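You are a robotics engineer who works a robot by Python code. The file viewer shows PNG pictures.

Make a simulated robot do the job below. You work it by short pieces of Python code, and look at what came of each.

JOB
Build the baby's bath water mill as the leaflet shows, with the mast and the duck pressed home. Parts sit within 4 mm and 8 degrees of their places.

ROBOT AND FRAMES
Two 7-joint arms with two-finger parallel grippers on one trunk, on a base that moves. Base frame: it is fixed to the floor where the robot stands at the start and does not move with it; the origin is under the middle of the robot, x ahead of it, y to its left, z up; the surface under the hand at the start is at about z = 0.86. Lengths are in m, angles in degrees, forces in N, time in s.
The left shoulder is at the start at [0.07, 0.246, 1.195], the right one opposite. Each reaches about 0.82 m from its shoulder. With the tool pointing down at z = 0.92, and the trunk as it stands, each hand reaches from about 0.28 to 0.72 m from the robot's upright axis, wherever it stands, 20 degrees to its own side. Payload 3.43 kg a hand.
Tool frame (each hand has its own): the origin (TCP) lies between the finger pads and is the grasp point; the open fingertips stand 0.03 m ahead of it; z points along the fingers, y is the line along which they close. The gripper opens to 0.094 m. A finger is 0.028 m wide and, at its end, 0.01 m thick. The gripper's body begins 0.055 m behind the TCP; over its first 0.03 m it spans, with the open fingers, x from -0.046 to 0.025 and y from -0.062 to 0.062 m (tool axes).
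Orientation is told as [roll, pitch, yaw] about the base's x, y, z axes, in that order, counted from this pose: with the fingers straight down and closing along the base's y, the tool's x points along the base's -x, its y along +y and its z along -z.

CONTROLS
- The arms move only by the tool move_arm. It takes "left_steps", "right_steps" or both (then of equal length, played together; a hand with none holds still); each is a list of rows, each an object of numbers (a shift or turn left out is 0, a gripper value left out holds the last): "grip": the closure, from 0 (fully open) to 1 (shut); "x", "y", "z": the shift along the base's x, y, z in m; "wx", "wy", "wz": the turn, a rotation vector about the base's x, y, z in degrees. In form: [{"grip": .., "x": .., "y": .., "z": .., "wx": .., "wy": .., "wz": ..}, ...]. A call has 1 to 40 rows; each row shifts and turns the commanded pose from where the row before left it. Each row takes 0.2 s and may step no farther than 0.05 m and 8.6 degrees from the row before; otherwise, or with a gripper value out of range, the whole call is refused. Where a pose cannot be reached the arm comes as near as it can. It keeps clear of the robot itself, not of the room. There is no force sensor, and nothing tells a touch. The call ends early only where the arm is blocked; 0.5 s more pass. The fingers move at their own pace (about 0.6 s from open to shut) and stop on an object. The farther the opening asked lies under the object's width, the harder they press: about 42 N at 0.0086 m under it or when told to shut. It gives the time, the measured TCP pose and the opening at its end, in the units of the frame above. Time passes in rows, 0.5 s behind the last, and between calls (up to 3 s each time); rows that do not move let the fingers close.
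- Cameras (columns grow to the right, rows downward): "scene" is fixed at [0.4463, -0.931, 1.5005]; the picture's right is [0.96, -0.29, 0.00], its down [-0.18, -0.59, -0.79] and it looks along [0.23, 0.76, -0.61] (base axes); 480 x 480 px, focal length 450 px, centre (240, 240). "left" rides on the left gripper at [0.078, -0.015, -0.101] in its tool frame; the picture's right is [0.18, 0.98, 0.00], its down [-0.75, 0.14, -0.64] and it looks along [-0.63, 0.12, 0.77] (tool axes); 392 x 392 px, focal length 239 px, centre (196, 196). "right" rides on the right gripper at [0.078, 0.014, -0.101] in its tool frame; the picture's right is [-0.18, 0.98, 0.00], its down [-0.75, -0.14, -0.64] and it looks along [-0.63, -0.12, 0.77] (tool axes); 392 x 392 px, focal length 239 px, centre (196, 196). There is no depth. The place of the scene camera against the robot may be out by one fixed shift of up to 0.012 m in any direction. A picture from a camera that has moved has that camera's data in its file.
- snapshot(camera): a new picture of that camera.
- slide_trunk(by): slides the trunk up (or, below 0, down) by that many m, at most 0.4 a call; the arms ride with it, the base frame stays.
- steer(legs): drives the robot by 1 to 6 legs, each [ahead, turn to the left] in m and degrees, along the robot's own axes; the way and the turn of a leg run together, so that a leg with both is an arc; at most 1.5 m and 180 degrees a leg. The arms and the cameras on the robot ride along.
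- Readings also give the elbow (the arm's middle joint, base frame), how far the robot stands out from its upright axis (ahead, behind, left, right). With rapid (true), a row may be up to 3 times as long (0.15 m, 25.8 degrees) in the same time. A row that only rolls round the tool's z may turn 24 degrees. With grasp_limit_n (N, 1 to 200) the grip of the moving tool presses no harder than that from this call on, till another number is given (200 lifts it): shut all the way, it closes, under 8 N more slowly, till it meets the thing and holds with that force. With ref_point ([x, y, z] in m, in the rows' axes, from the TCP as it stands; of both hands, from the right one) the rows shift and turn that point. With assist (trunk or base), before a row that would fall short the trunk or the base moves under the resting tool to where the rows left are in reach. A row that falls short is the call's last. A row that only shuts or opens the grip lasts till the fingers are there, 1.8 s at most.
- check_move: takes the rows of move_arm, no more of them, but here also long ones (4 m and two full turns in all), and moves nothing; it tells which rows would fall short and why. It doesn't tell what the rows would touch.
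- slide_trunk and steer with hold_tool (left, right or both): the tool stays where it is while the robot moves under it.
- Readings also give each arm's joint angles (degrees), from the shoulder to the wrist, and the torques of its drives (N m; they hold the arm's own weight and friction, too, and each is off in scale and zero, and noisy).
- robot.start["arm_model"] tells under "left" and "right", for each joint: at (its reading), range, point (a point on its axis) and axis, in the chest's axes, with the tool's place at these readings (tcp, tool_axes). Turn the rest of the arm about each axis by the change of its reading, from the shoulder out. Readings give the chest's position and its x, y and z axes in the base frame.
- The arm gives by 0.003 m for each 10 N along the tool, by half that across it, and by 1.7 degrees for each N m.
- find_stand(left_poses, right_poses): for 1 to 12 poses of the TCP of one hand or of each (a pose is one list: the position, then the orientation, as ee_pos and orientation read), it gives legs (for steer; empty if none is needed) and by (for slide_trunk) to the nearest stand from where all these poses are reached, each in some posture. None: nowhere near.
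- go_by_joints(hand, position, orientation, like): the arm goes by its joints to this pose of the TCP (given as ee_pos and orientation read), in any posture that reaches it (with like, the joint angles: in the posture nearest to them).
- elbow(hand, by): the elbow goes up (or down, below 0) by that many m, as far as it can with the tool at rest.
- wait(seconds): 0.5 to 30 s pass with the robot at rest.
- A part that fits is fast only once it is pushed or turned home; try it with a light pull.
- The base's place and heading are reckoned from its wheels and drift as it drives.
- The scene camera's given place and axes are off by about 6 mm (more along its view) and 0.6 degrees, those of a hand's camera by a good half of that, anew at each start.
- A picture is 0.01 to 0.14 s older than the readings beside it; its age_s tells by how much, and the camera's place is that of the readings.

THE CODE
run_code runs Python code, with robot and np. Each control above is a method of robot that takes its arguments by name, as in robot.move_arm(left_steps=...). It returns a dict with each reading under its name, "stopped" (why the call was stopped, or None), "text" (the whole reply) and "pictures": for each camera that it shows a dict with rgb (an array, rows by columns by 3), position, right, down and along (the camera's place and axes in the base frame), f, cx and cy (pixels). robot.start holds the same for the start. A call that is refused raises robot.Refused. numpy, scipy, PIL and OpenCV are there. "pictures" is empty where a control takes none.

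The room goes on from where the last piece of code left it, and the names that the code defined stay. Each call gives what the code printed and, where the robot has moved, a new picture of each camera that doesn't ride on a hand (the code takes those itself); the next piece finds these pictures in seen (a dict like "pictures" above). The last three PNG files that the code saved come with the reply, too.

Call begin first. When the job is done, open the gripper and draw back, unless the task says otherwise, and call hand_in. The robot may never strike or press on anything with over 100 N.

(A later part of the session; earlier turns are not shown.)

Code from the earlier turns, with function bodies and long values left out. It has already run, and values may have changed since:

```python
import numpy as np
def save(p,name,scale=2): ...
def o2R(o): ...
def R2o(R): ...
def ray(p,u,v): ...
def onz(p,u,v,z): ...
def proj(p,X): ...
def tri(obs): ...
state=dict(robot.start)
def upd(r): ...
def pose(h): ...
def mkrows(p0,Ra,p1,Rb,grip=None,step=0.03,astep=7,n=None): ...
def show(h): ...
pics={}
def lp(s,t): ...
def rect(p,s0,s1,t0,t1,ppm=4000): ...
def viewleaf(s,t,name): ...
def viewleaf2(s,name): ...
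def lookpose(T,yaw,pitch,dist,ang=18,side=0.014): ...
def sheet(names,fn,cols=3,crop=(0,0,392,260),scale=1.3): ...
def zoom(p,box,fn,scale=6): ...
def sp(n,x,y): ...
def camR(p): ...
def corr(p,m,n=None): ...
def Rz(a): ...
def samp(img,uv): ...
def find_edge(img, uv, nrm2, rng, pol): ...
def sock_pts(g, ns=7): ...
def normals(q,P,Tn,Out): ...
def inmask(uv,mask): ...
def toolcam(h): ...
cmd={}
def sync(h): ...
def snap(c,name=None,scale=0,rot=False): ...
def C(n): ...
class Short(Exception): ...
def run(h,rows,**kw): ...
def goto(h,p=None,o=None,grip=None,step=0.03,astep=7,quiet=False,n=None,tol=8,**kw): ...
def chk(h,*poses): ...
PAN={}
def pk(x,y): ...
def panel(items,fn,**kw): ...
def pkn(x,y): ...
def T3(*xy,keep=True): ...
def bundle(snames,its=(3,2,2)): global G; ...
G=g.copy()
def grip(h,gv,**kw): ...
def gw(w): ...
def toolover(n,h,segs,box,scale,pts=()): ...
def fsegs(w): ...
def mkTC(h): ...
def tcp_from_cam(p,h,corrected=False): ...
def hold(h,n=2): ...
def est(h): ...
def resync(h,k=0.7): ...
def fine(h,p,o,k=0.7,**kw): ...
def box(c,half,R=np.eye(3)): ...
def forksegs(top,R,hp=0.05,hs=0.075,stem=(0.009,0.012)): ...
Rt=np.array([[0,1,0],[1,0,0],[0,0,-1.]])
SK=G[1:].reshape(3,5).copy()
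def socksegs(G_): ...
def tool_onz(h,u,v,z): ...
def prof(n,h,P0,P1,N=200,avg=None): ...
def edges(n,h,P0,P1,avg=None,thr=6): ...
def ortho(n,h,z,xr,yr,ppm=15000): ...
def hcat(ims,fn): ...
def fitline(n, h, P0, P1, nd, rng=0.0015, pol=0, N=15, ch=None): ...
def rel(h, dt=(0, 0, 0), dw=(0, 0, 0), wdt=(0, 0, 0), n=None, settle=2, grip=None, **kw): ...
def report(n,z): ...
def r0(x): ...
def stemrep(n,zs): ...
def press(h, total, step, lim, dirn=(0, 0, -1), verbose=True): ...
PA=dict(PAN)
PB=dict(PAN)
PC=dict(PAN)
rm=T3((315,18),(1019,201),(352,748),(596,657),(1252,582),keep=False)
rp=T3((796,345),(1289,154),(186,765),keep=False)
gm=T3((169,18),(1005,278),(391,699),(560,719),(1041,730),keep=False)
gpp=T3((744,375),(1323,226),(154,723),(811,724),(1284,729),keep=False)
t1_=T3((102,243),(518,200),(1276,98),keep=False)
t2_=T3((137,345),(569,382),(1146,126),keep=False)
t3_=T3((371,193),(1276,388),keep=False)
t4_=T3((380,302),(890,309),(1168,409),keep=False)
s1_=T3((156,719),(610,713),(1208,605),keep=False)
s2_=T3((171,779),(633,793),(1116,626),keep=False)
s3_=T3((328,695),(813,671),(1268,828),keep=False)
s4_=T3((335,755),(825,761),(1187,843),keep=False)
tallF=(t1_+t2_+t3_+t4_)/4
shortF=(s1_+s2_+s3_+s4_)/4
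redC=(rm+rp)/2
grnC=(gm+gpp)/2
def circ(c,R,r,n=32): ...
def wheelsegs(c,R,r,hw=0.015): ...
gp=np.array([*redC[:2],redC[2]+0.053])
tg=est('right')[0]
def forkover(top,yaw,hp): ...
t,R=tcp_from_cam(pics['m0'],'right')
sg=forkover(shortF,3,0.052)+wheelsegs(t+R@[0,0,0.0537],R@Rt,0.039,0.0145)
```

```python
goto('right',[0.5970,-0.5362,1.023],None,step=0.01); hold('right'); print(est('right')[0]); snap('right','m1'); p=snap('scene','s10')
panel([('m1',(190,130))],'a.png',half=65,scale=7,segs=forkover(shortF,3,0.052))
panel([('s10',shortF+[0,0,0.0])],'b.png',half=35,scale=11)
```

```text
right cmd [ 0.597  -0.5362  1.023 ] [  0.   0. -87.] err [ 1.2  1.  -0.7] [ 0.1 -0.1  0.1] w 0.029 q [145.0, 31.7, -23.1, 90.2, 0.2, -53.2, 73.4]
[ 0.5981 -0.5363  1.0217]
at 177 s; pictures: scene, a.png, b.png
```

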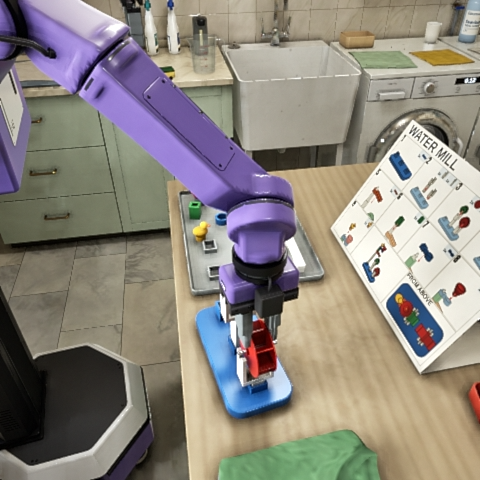

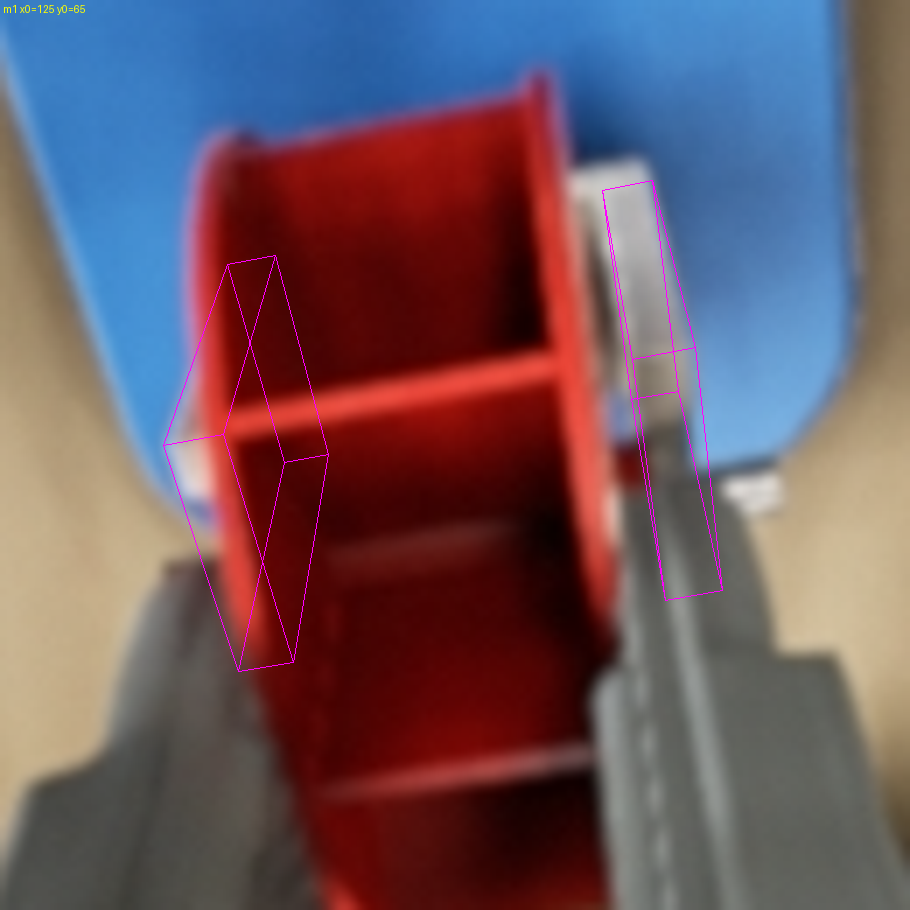

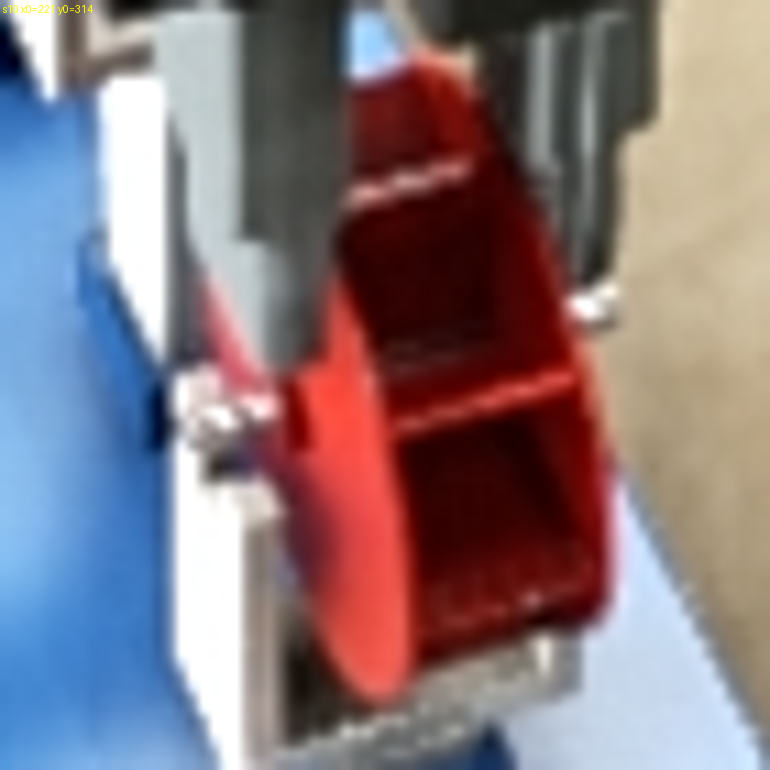

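```python
rel('right',(0,-1.3,0))
press('right',18,2.5,2.6)
snap('right','m2'); p=snap('scene','s11')
panel([('m2',(190,130))],'a.png',half=65,scale=7,segs=forkover(shortF,3,0.052))
panel([('s11',shortF+[0,0,0.0])],'b.png',half=35,scale=11)
```

```text
cmd [ 0.5957 -0.5363  1.023 ] est [ 0.5964 -0.5363  1.0235] err [ 0.7 -0.   0.5] [ 0.05 -0.09 -0.05] w 0.029
done 2.5 est [ 0.5968 -0.5355  1.0212] lag 0.7 [ 0.1 -0.1 -0. ] [11.86, -7.48, 1.91, -6.3, -0.12, -0.06, -0.06] 0.029
done 5.0 est [ 0.5971 -0.5354  1.0183] lag 0.3 [ 0.  -0.1  0. ] [11.97, -7.55, 2.0, -6.41, -0.05, -0.06, -0.08] 0.029
done 7.5 est [ 0.597  -0.5364  1.0162] lag 0.7 [ 0.  -0.  -0.1] [12.04, -7.49, 1.82, -6.13, -0.09, -0.08, -0.05] 0.029
done 10.0 est [ 0.597  -0.5359  1.0142] lag 1.2 [ 0.  -0.1 -0.1] [12.12, -7.39, 1.9, -6.07, -0.1, -0.08, -0.07] 0.029
done 12.5 est [ 0.5967 -0.5368  1.0128] lag 2.3 [ 0.1 -0.1 -0.1] [12.85, -8.35, 1.48, -5.91, -0.1, -0.1, -0.06] 0.029
done 15.0 est [ 0.597  -0.5365  1.0091] lag 1.1 [ 0.  -0.1 -0. ] [12.19, -7.4, 1.87, -6.24, -0.1, -0.08, -0.07] 0.029
done 17.5 est [ 0.5965 -0.5361  1.0069] lag 1.4 [0. 0. 0.] [11.49, -7.8, 1.95, -5.77, -0.02, 0.06, -0.06] 0.029
done 18.0 est [ 0.5965 -0.5361  1.0069] lag 1.9 [-0. -0.  0.] [12.0, -7.23, 1.71, -5.31, -0.01, 0.02, -0.05] 0.029
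at 183 s; pictures: scene, a.png, b.png
```

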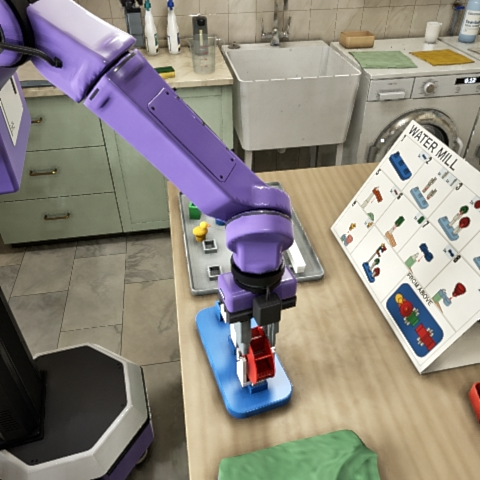

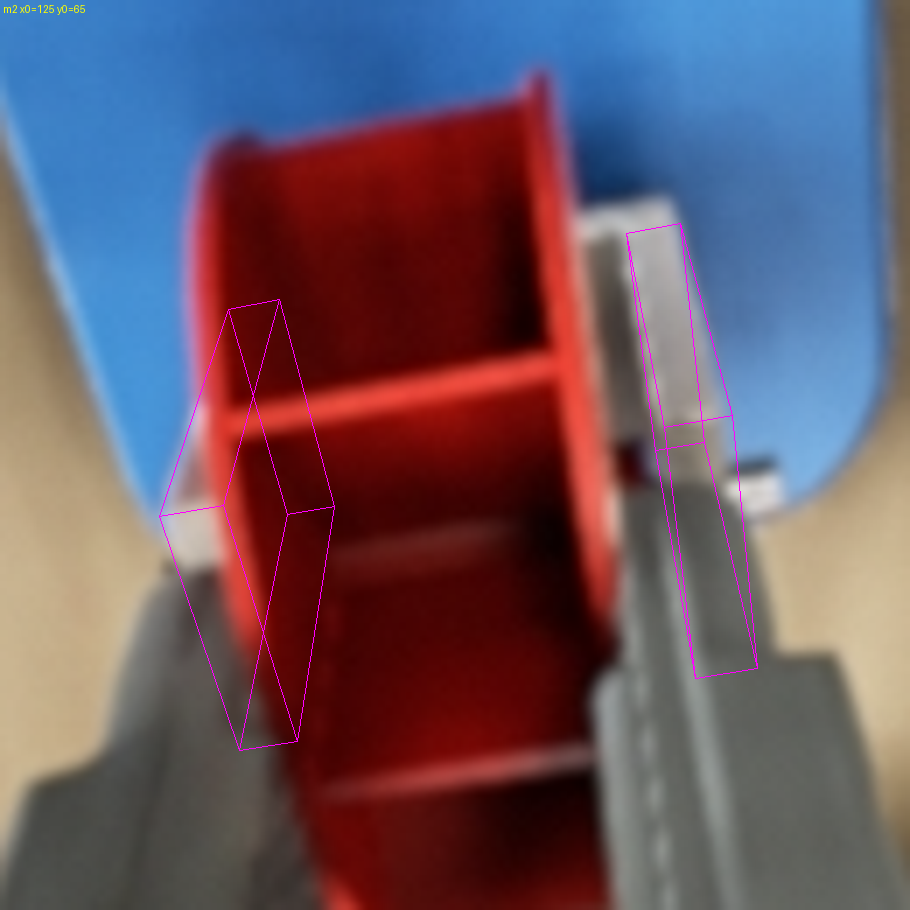

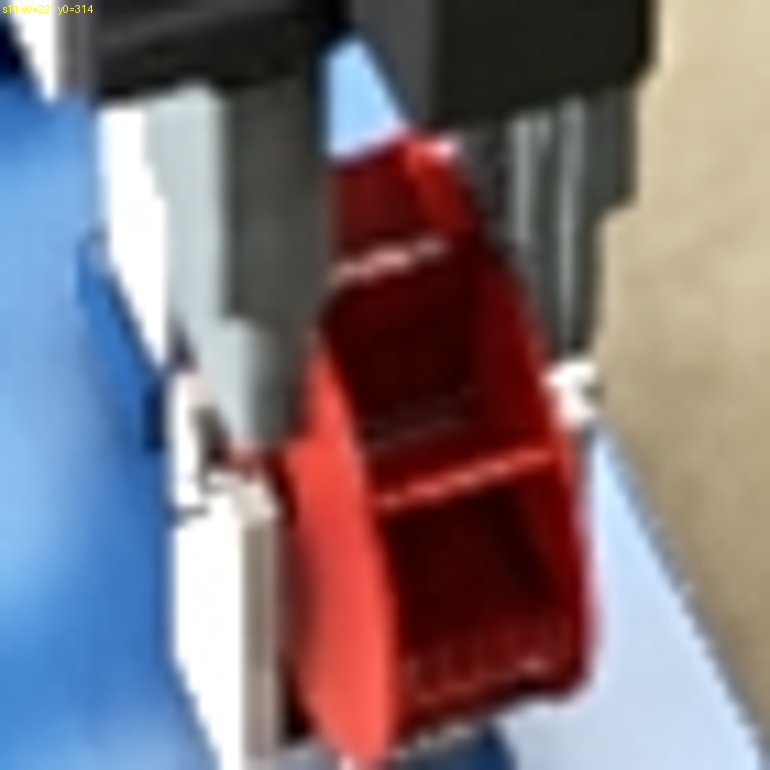

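```python
rel('right',(0,0,-1.0))
grip('right',gw(0.055))
goto('right',cmd['right'][0]+[0,0,0.06],None,step=0.015,quiet=True); hold('right'); snap('right','m3')
goto('right',[0.69,-0.52,1.08],None,quiet=True)
goto('right',[*grnC[:2],1.04],[0,0,-96.6],quiet=True)
fine('right',[*grnC[:2],0.975],[0,0,-96.6]); snap('right','m4')
sh=shortF-[0,0,0.0115]
panel([('m3',sh)],'a.png',half=65,scale=7,segs=wheelsegs(sh,Rz(3),0.039,0.0145))
panel([('m4',grnC)],'b.png',half=65,scale=7,segs=wheelsegs(grnC,Rz(-6.6),0.029,0.0145))
```

```text
cmd [ 0.5957 -0.5363  1.006 ] est [ 0.5964 -0.5361  1.0069] err [0.7 0.1 0.9] [ 0.01 -0.03  0.  ] w 0.029
width 0.0552
resync [0.8 0.6 1.4] [-0.48  0.05  0.26]
at [ 0.6882 -0.2589  0.9748] err [ 1.5 -0.4 -0.2] [ 0.02 -0.04 -0.27] q [129.7, -0.2, -1.9, 90.4, 14.4, -45.7, 105.7]
at 193 s; pictures: scene, a.png, b.png
```

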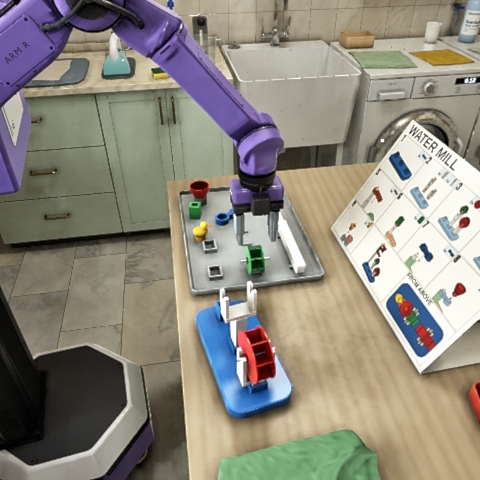

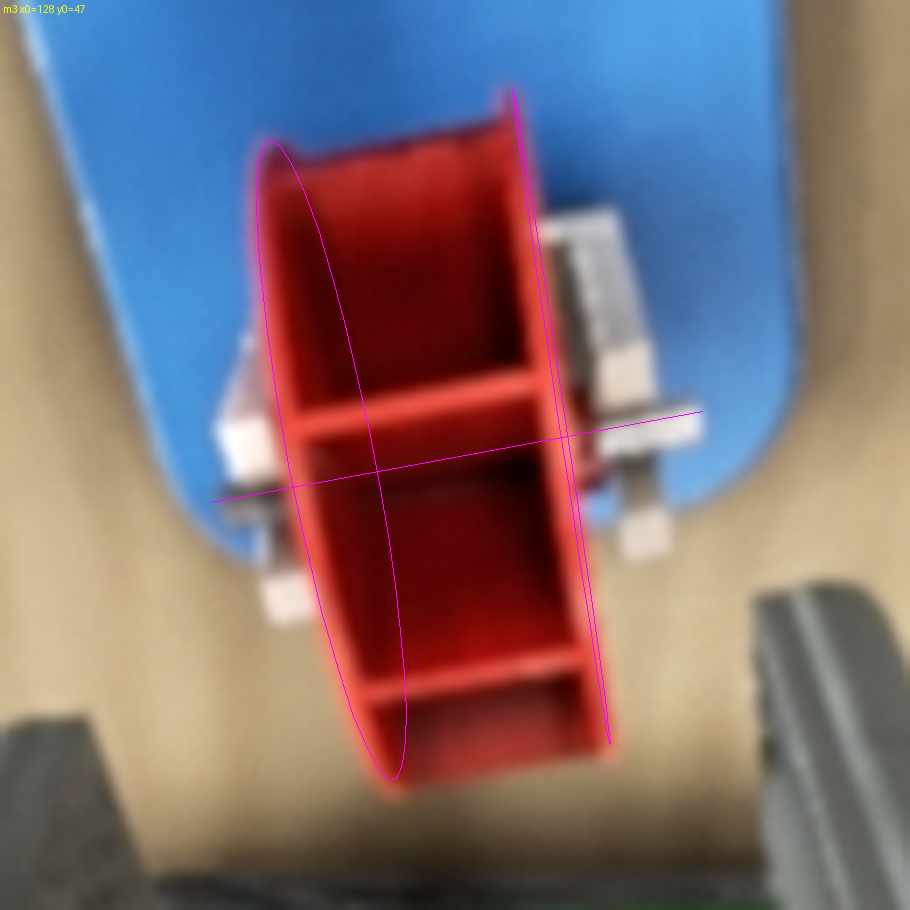

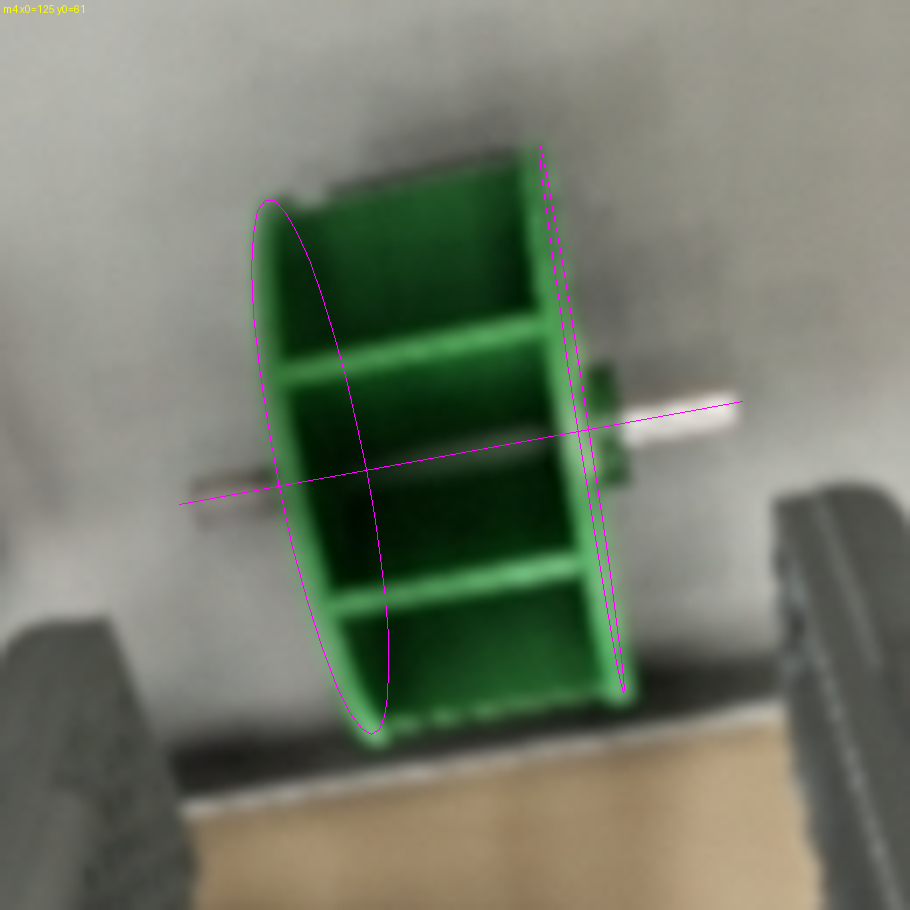

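```python
gp=np.array([grnC[0]-0.001,grnC[1]-0.0003,grnC[2]+0.0447])
goto('right',gp,None,step=0.012); hold('right'); tg=est('right')[0]; print(tg,'axle in tool',cmd['right'][1].T@(grnC-tg)); snap('right','h11')
grip('right',1,grasp_limit_n=20)
goto('right',gp+[0,0,0.02],None,step=0.007,quiet=True)
goto('right',[0.687,-0.26,1.06],None,step=0.025,quiet=True)
goto('right',[0.67,-0.35,1.11],[0,0,-90],quiet=True)
goto('right',[0.5928,-0.457,1.11],[0,0,-86.8],quiet=True)
fine('right',[0.5928,-0.457,1.096],[0,0,-86.8]); snap('right','m5'); p=snap('scene','s12')
t,R=tcp_from_cam(pics['m5'],'right')
sg=forkover(tallF,3.3,0.042)+wheelsegs(t+R@[0,0,0.0455],R@Rt,0.030,0.0145)
panel([('m5',(190,140))],'a.png',half=70,scale=6,segs=sg)
panel([('s12',tallF+[0,0,0.01])],'b.png',half=45,scale=9,segs=sg)
```

```text
right cmd [ 0.6857 -0.2588  0.9393] [  0.    0.  -96.6] err [1.9 2.  0.9] [-0.  -0.1 -0.2] w 0.0552 q [124.7, -0.3, -2.0, 88.9, 13.9, -41.6, 104.1]
[ 0.6861 -0.2578  0.9397] axle in tool [-0.0007  0.0006  0.0451]
width 0.0289
resync [ 0.4 -0.5  1.2] [ 0.19  0.39 -0.4 ]
at [ 0.592  -0.4562  1.0971] err [-0.8  0.8  1.1] [-0.   -0.1   0.06] q [158.2, 20.6, -21.4, 103.1, 2.7, -57.7, 82.6]
at 205 s; pictures: scene, a.png, b.png
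```

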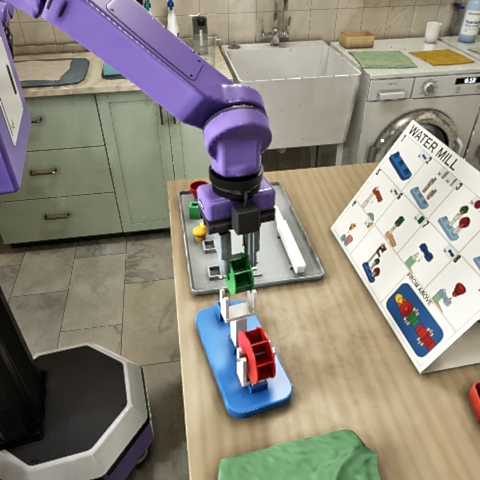

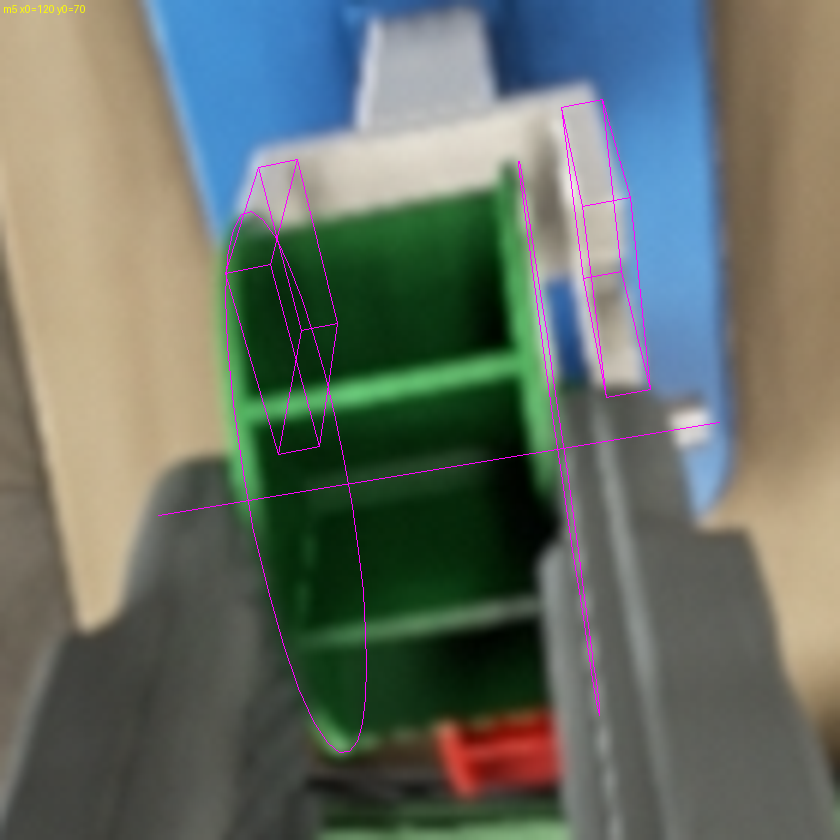

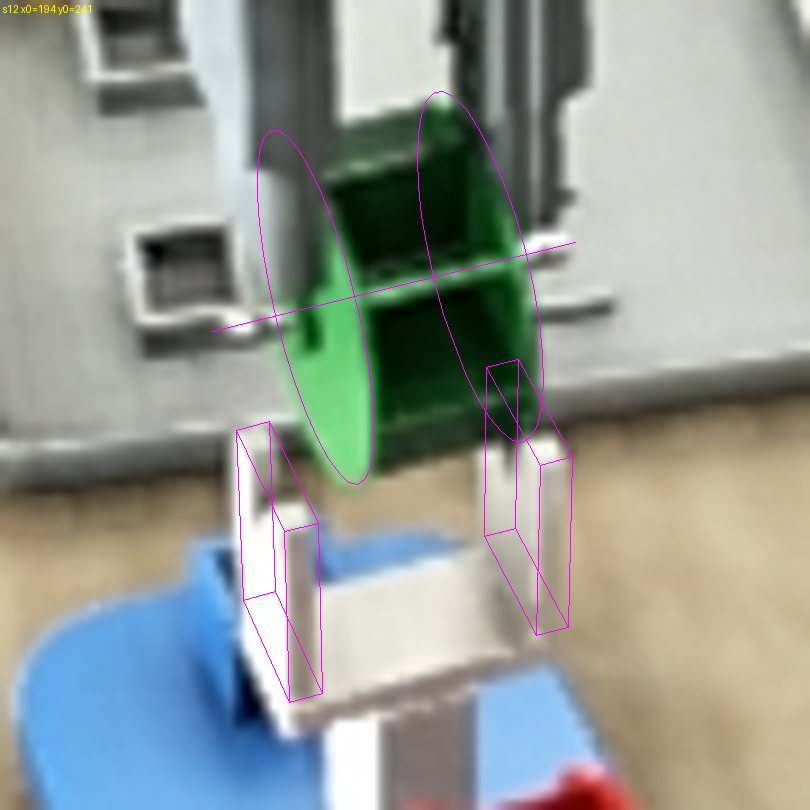

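```python
goto('right',[0.5930,-0.4572,1.064],None,step=0.01); hold('right'); print(est('right')[0]); snap('right','m6'); p=snap('scene','s13')
panel([('m6',(190,140))],'a.png',half=65,scale=7,segs=forkover(tallF,3.3,0.042))
panel([('s13',tallF+[0,0,0.0])],'b.png',half=35,scale=11)
```

```text
right cmd [ 0.593  -0.4572  1.064 ] [  0.    0.  -86.8] err [0.9 2.2 0.2] [ 0.  -0.1  0.1] w 0.0289 q [154.1, 21.7, -20.9, 103.5, 1.2, -52.3, 80.9]
[ 0.5925 -0.4561  1.063 ]
at 207 s; pictures: scene, a.png, b.png
```

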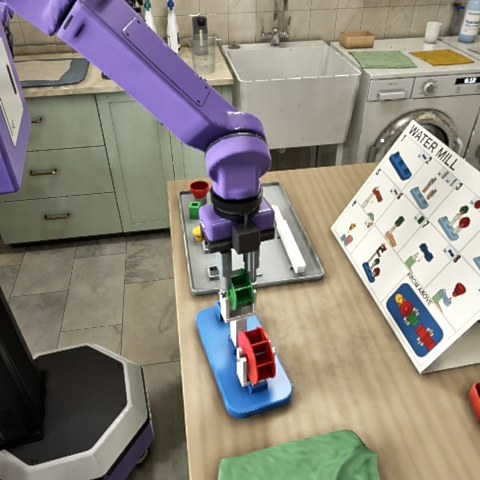

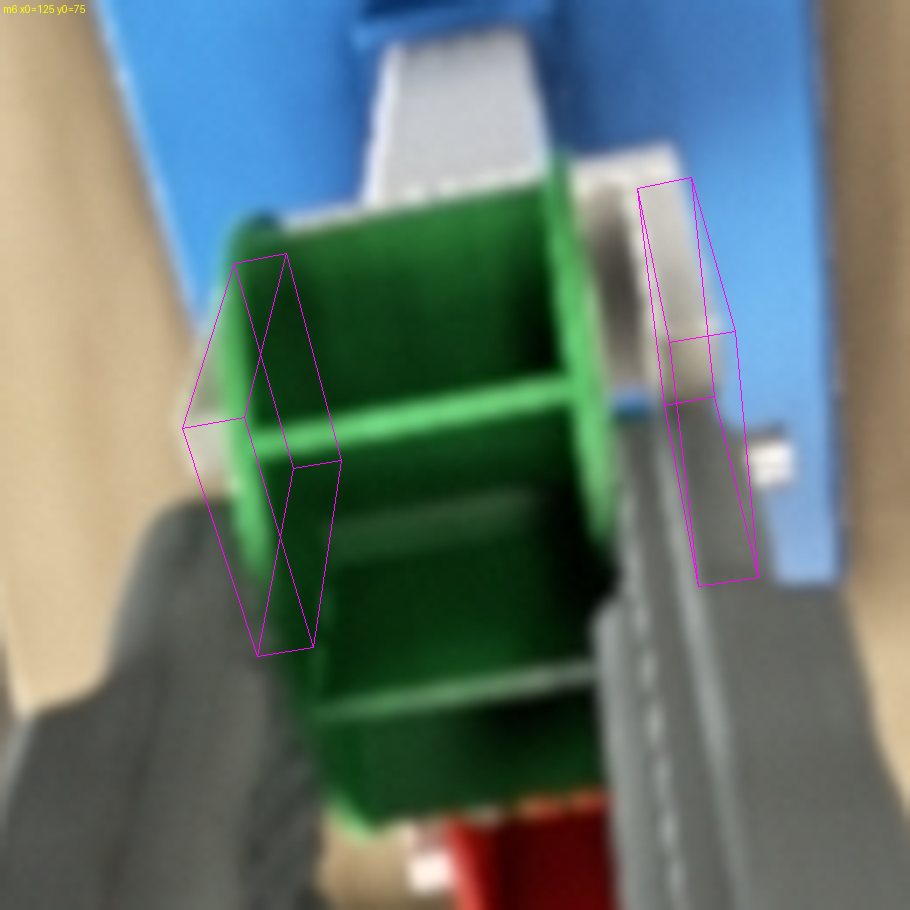

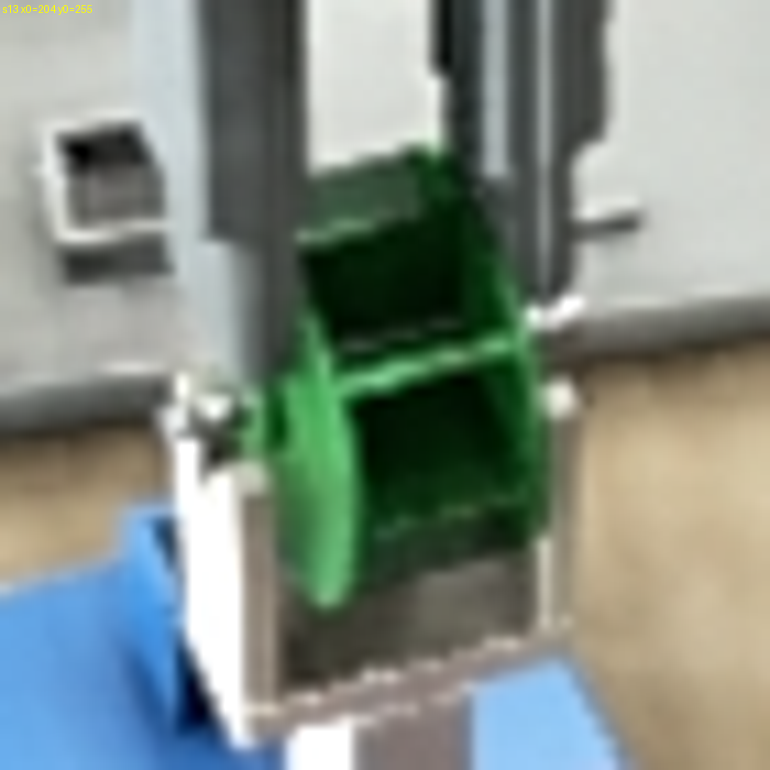

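```python
press('right',17,2.5,2.6)
snap('right','m7'); p=snap('scene','s14')
panel([('m7',(190,140))],'a.png',half=65,scale=7,segs=forkover(tallF,3.3,0.042))
panel([('s14',tallF+[0,0,0.0])],'b.png',half=35,scale=11)
```

```text
done 2.5 est [ 0.5931 -0.4559  1.0616] lag 0.1 [ 0.1 -0.1  0.1] [11.3, -5.72, 1.78, -6.48, -0.02, -0.19, -0.02] 0.0289
done 5.0 est [ 0.5925 -0.4563  1.0596] lag 0.6 [ 0.  -0.1  0.1] [11.32, -6.16, 1.83, -6.4, -0.04, -0.12, -0.03] 0.0289
done 7.5 est [ 0.5921 -0.4569  1.0566] lag 0.1 [-0.  -0.1  0. ] [11.38, -5.68, 1.68, -6.24, -0.1, -0.07, -0.05] 0.0289
done 10.0 est [ 0.5933 -0.4562  1.0542] lag 0.2 [ 0.  -0.1  0.1] [11.79, -5.83, 1.53, -5.88, -0.07, -0.07, -0.05] 0.0289
done 12.5 est [ 0.5929 -0.4561  1.0519] lag 0.4 [ 0.  -0.1  0.1] [11.44, -5.64, 1.86, -6.42, 0.01, -0.23, 0.0] 0.0289
done 15.0 est [ 0.593  -0.4567  1.0493] lag 0.3 [ 0.  -0.1  0. ] [10.72, -6.05, 1.64, -5.33, -0.03, 0.03, -0.04] 0.0289
done 17.0 est [ 0.5927 -0.4541  1.0506] lag 3.6 [-0.1 -0.2  0. ] [9.03, -5.23, 1.85, -4.13, 0.09, 0.11, -0.03] 0.0289
at 212 s; pictures: scene, a.png, b.png
```

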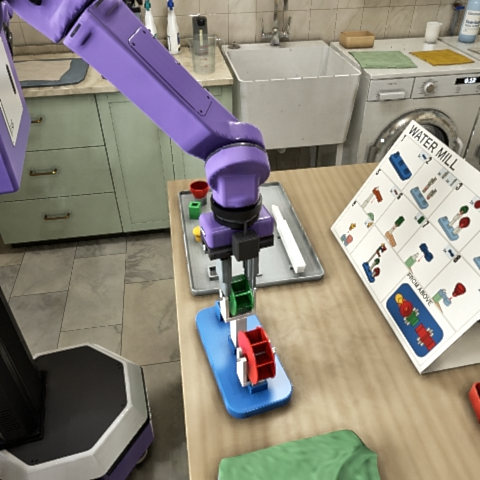

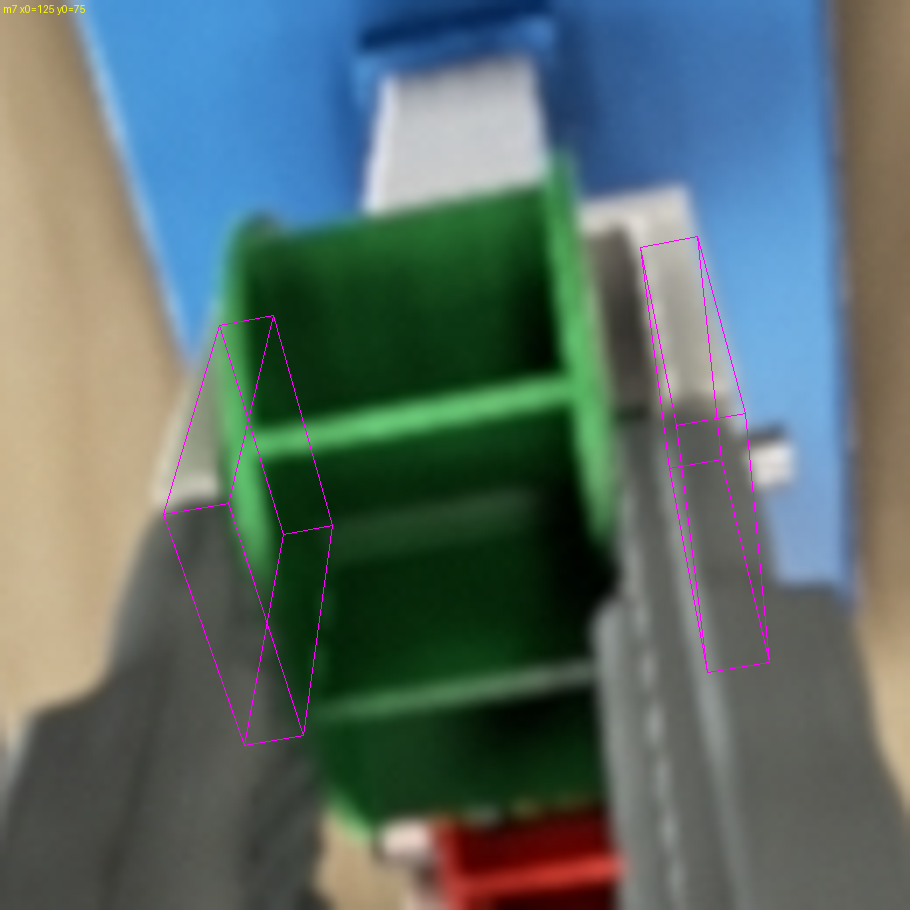

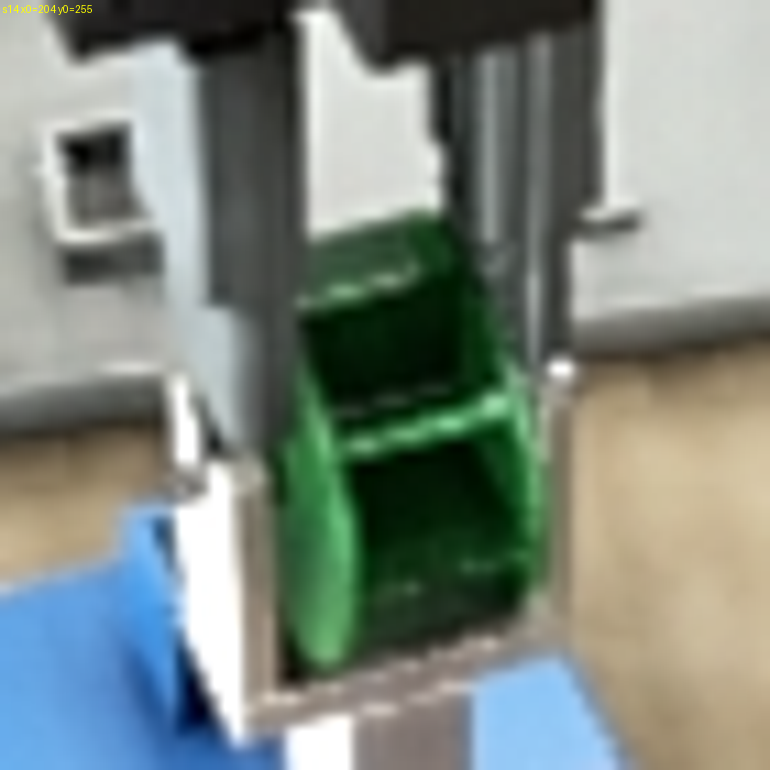

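```python
rel('right',(0,0,-2.5))
grip('right',gw(0.055))
goto('right',cmd['right'][0]+[0,0,0.06],None,step=0.015,quiet=True); hold('right'); snap('right','m8',0)
goto('right',[0.72,-0.33,1.10],None,grip=0,quiet=True)
vs=[([0.80,-0.25,0.97],[0,0,-96]),([0.81,-0.08,0.97],[0,0,-96]),([0.80,-0.07,0.97],[0,0,-6]),([0.79,-0.24,0.97],[0,0,-6]),([0.78,-0.16,1.02],[0,10,-6])]
for i,(p,o) in enumerate(vs):
    goto('right',p,o,quiet=True); hold('right'); snap('right','n%d'%i)
sheet(['m8']+['n%d'%i for i in range(5)],'sheet.png',cols=2,scale=1.9)
```

```text
cmd [ 0.593  -0.4572  1.0495] est [ 0.5923 -0.4553  1.0496] err [-0.7  1.9  0.1] [ 0.02 -0.04  0.06] w 0.0289
width 0.055
at 230 s; pictures: scene, sheet.png
```

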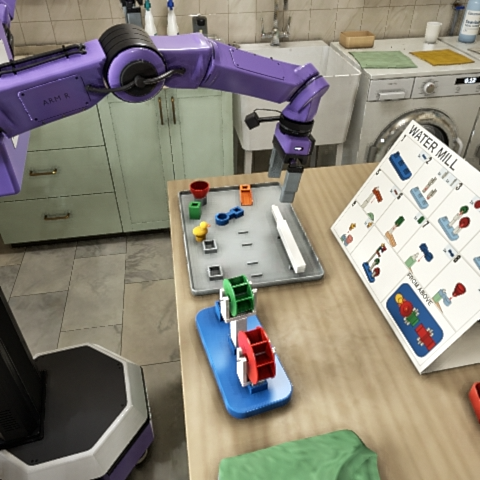

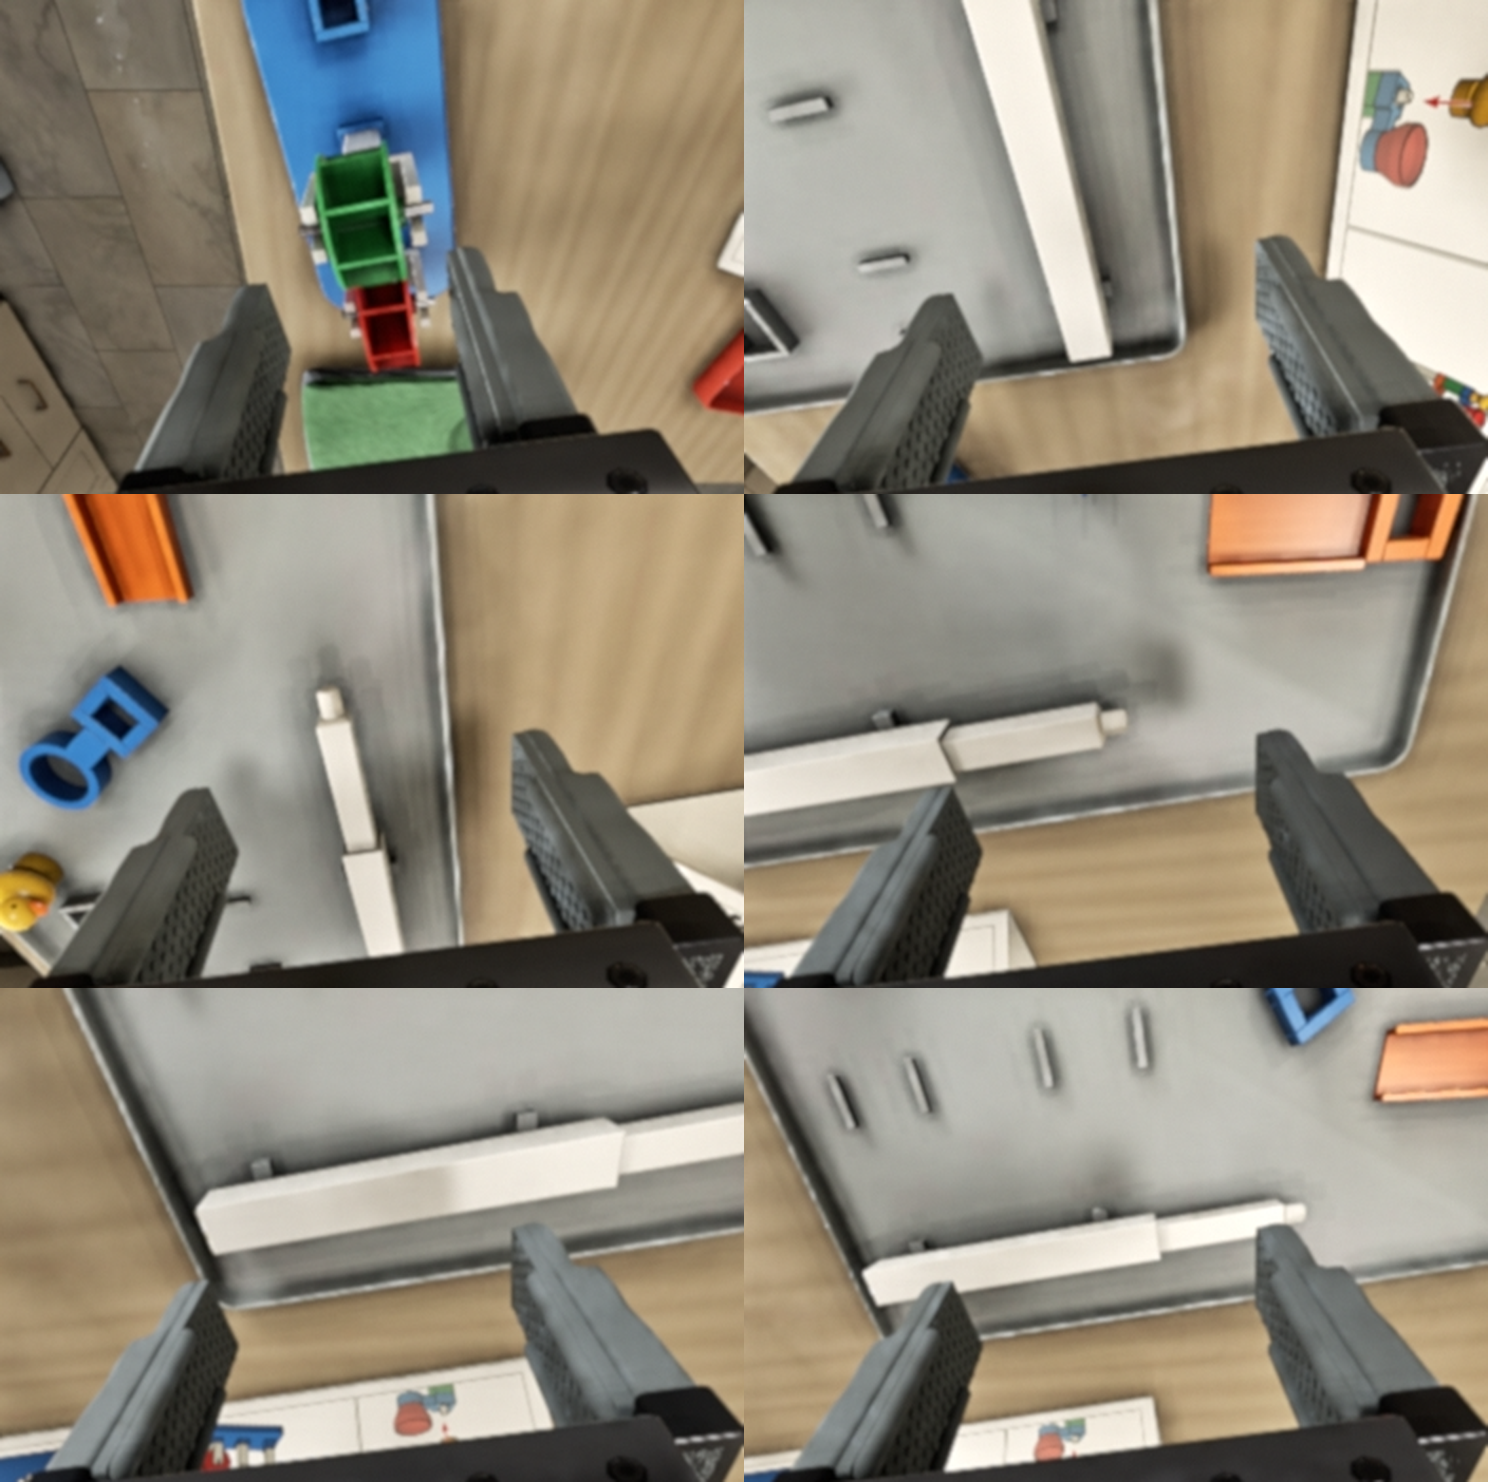

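```python
def cz(n,x,y): return (n,(x/1.9,y/1.9))
panel([cz('n0',1085-744,345),cz('n3',215,1220-988),cz('n4',880-744,1280-988),cz('n1',365,850-494),cz('n2',945-744,745-494),cz('n3',615,1155-988),cz('n1',332,715-494),cz('n2',1105-744,725-494),cz('n4',1285-744,1215-988)],'a.png',half=30,scale=8)
```

```text
at 230 s; pictures: a.png
```

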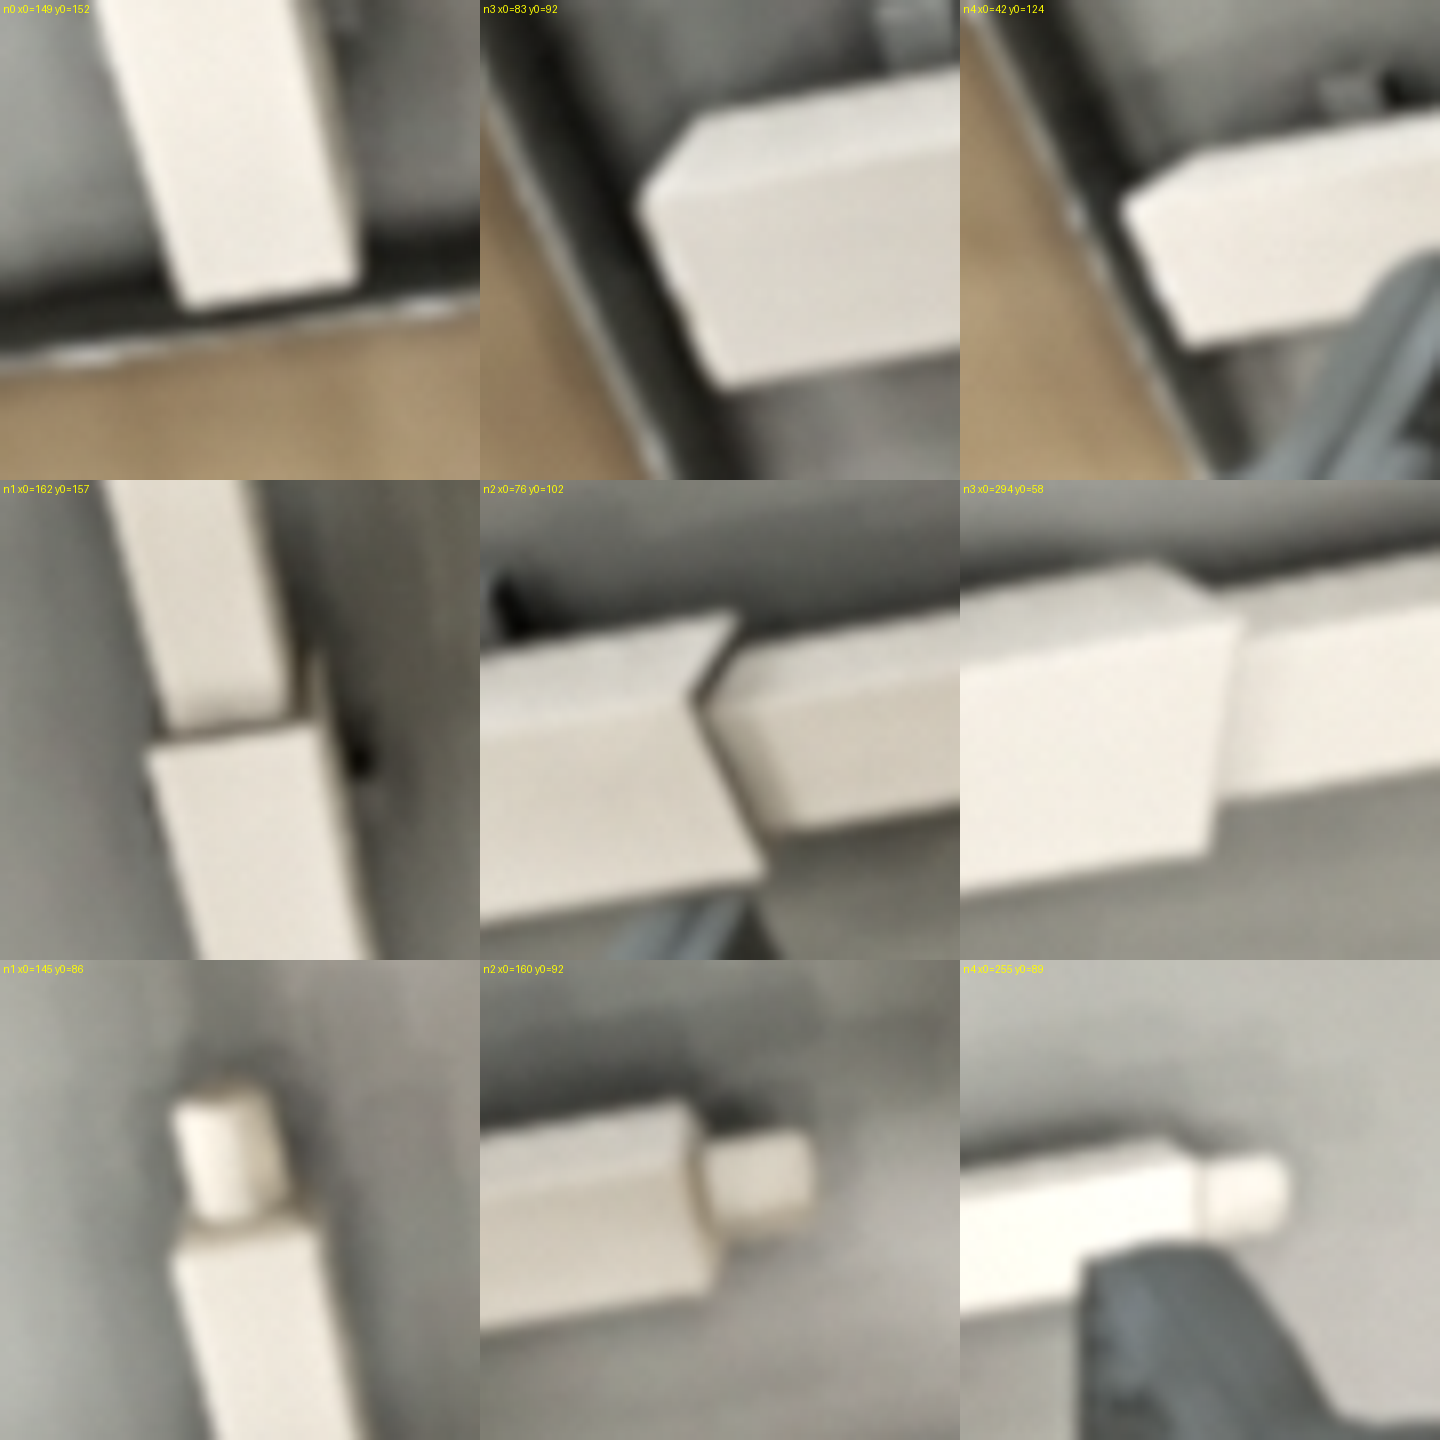

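```python
f1=T3((185,310),(637,205),(1121,207),keep=False); f2=T3((360,284),(721,390),(1188,349),keep=False)
f3=T3((703,117),(1195,155),keep=False)
sh1=T3((146,750),(689,700),(1245,618),keep=False); sh2=T3((313,724),(769,877),(1208,854),keep=False); sh3=T3((739,611),(1155,561),keep=False)
tp1=T3((172,1255),(680,1163),(1195,1168),keep=False); tp2=T3((310,1235),(709,1293),keep=False)
pg=T3((222,1097),(808,1172),(1282,1191),keep=False)
print('foot w',np.linalg.norm(f1-f2),np.linalg.norm(f1-f3),'sh w',np.linalg.norm(sh1-sh2),np.linalg.norm(sh1-sh3),'top w',np.linalg.norm(tp1-tp2))
F=(f1+f2)/2;SH=(sh1+sh2)/2;TP=(tp1+tp2)/2
d=SH-F;print(np.linalg.norm(d),np.degrees(np.arctan2(-d[0],d[1])),np.linalg.norm((TP-F)[:2]),np.linalg.norm((pg-F)[:2]))
```

```text
[ 0.7632 -0.303   0.8898] [(-0.3, -0.4), (-0.5, -0.4), (0.1, 0.6)]
[ 0.7839 -0.306   0.8883] [(-0.4, -0.5), (-0.6, 0.2), (0.1, 0.3)]
[ 0.7614 -0.2992  0.8744] [(0.0, -0.2), (-0.0, 0.1)]
[ 0.7815 -0.1376  0.8914] [(0.2, 0.0), (-0.7, -1.8), (0.2, 1.9)]
[ 0.8014 -0.1395  0.8915] [(0.2, 0.2), (-0.2, -1.4), (0.2, 1.3)]
[ 0.7809 -0.1376  0.8718] [(-0.4, -1.2), (0.0, 1.4)]
[ 0.7918 -0.0728  0.8884] [(0.3, 0.5), (-0.2, -1.6), (0.4, 0.9)]
[ 0.8056 -0.0738  0.8903] [(0.2, 0.3), (0.3, -0.3)]
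[ 0.7996 -0.0616  0.8812] [(-0.7, 0.2), (0.5, -0.8), (-0.4, 1.1)]
foot w 0.020946258009325806 0.0159504073254247 sh w 0.02005341081049224 0.019630158011869174 top w 0.013973358548075947
0.16693317546994993 -6.1568043088173114 0.23255003691434248 0.24432105957291367
at 230 s; pictures: none, as the robot has not moved
```

```python
myaw=-6.3
md=Rz(myaw)@[0,1,0]
F0=np.array([0.7733,-0.3040,0.8812])
sT=0.072; hT=0.0265
pickP=F0+md*sT+[0,0,hT]; pickO=[0,30,90+myaw]
Rp=o2R(pickO); footT=Rp.T@(F0-pickP); upT=Rp.T@md; print(pickP,footT,upT)
insO=[0,-60,3.1]; Ri=o2R(insO); print(Ri@upT)
def insP(zfoot): return np.array([SK[0,0],SK[0,1],zfoot])-Ri@footT
print(insP(0.885),insP(0.93))
print(robot.find_stand(right_poses=[[*map(float,pickP),*pickO],[*map(float,insP(0.885)),*insO],[*map(float,insP(0.95)),*insO]])['text'])
chk('right',(pickP+[0,0,0.08],[0,15,40]),(pickP+[0,0,0.06],pickO),(pickP,pickO),(pickP+[0,0,0.1],pickO),([0.72,-0.25,1.05],[0,-15,45]),([0.64,-0.32,1.04],insO),(insP(0.95),insO),(insP(0.885),insO))
```

```text
[ 0.7812 -0.2324  0.9077] [0.0491 0.     0.0589] [-0.866 -0.    -0.5  ]
[ 0. -0.  1.]
[ 0.5617 -0.382   0.957 ] [ 0.5617 -0.382   1.002 ]
legs: [[0.0, 30.0]]
by: 0.0
15 every row is in reach
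at 230 s; pictures: scene
```

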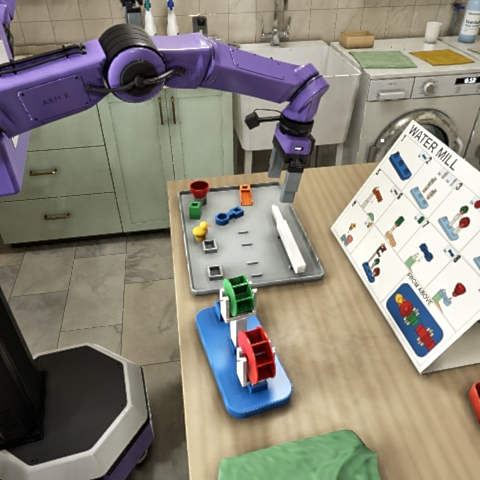

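```python
goto('right',[0.70,-0.28,1.05],[0,-20,0],grip=gw(0.03))
goto('right',[0.60,-0.34,1.05],insO)
print(state['right_elbow'])
goto('right',insP(0.95),insO); hold('right'); print(state['right_elbow']); snap('right','o0')
panel([('o0',(196,120))],'a.png',half=120,scale=4,segs=socksegs(G))
```

```text
right cmd [ 0.7  -0.28  1.05] [  0. -20.   0.] err [1.3 4.5 1.3] [ 0.1 -0.3  0.4] w 0.0575 q [146.5, 9.8, 1.4, 105.9, -12.7, -24.5, 16.4]
right cmd [ 0.6  -0.34  1.05] [ -0.  -60.    3.1] err [0.5 3.2 0.7] [-0.1 -0.5  0.2] w 0.0297 q [153.3, 17.2, -20.7, 141.9, -45.4, 60.6, -17.7]
[0.3586, -0.3421, 1.4729]
right cmd [ 0.5617 -0.382   1.022 ] [ -0.  -60.    3.1] err [-1.5  2.7 -0.8] [-0.1 -0.4  0. ] w 0.0297 q [150.5, 24.9, -32.0, 141.9, -60.5, 68.4, -21.1]
[0.3587, -0.3836, 1.4532]
at 235 s; pictures: scene, a.png
```

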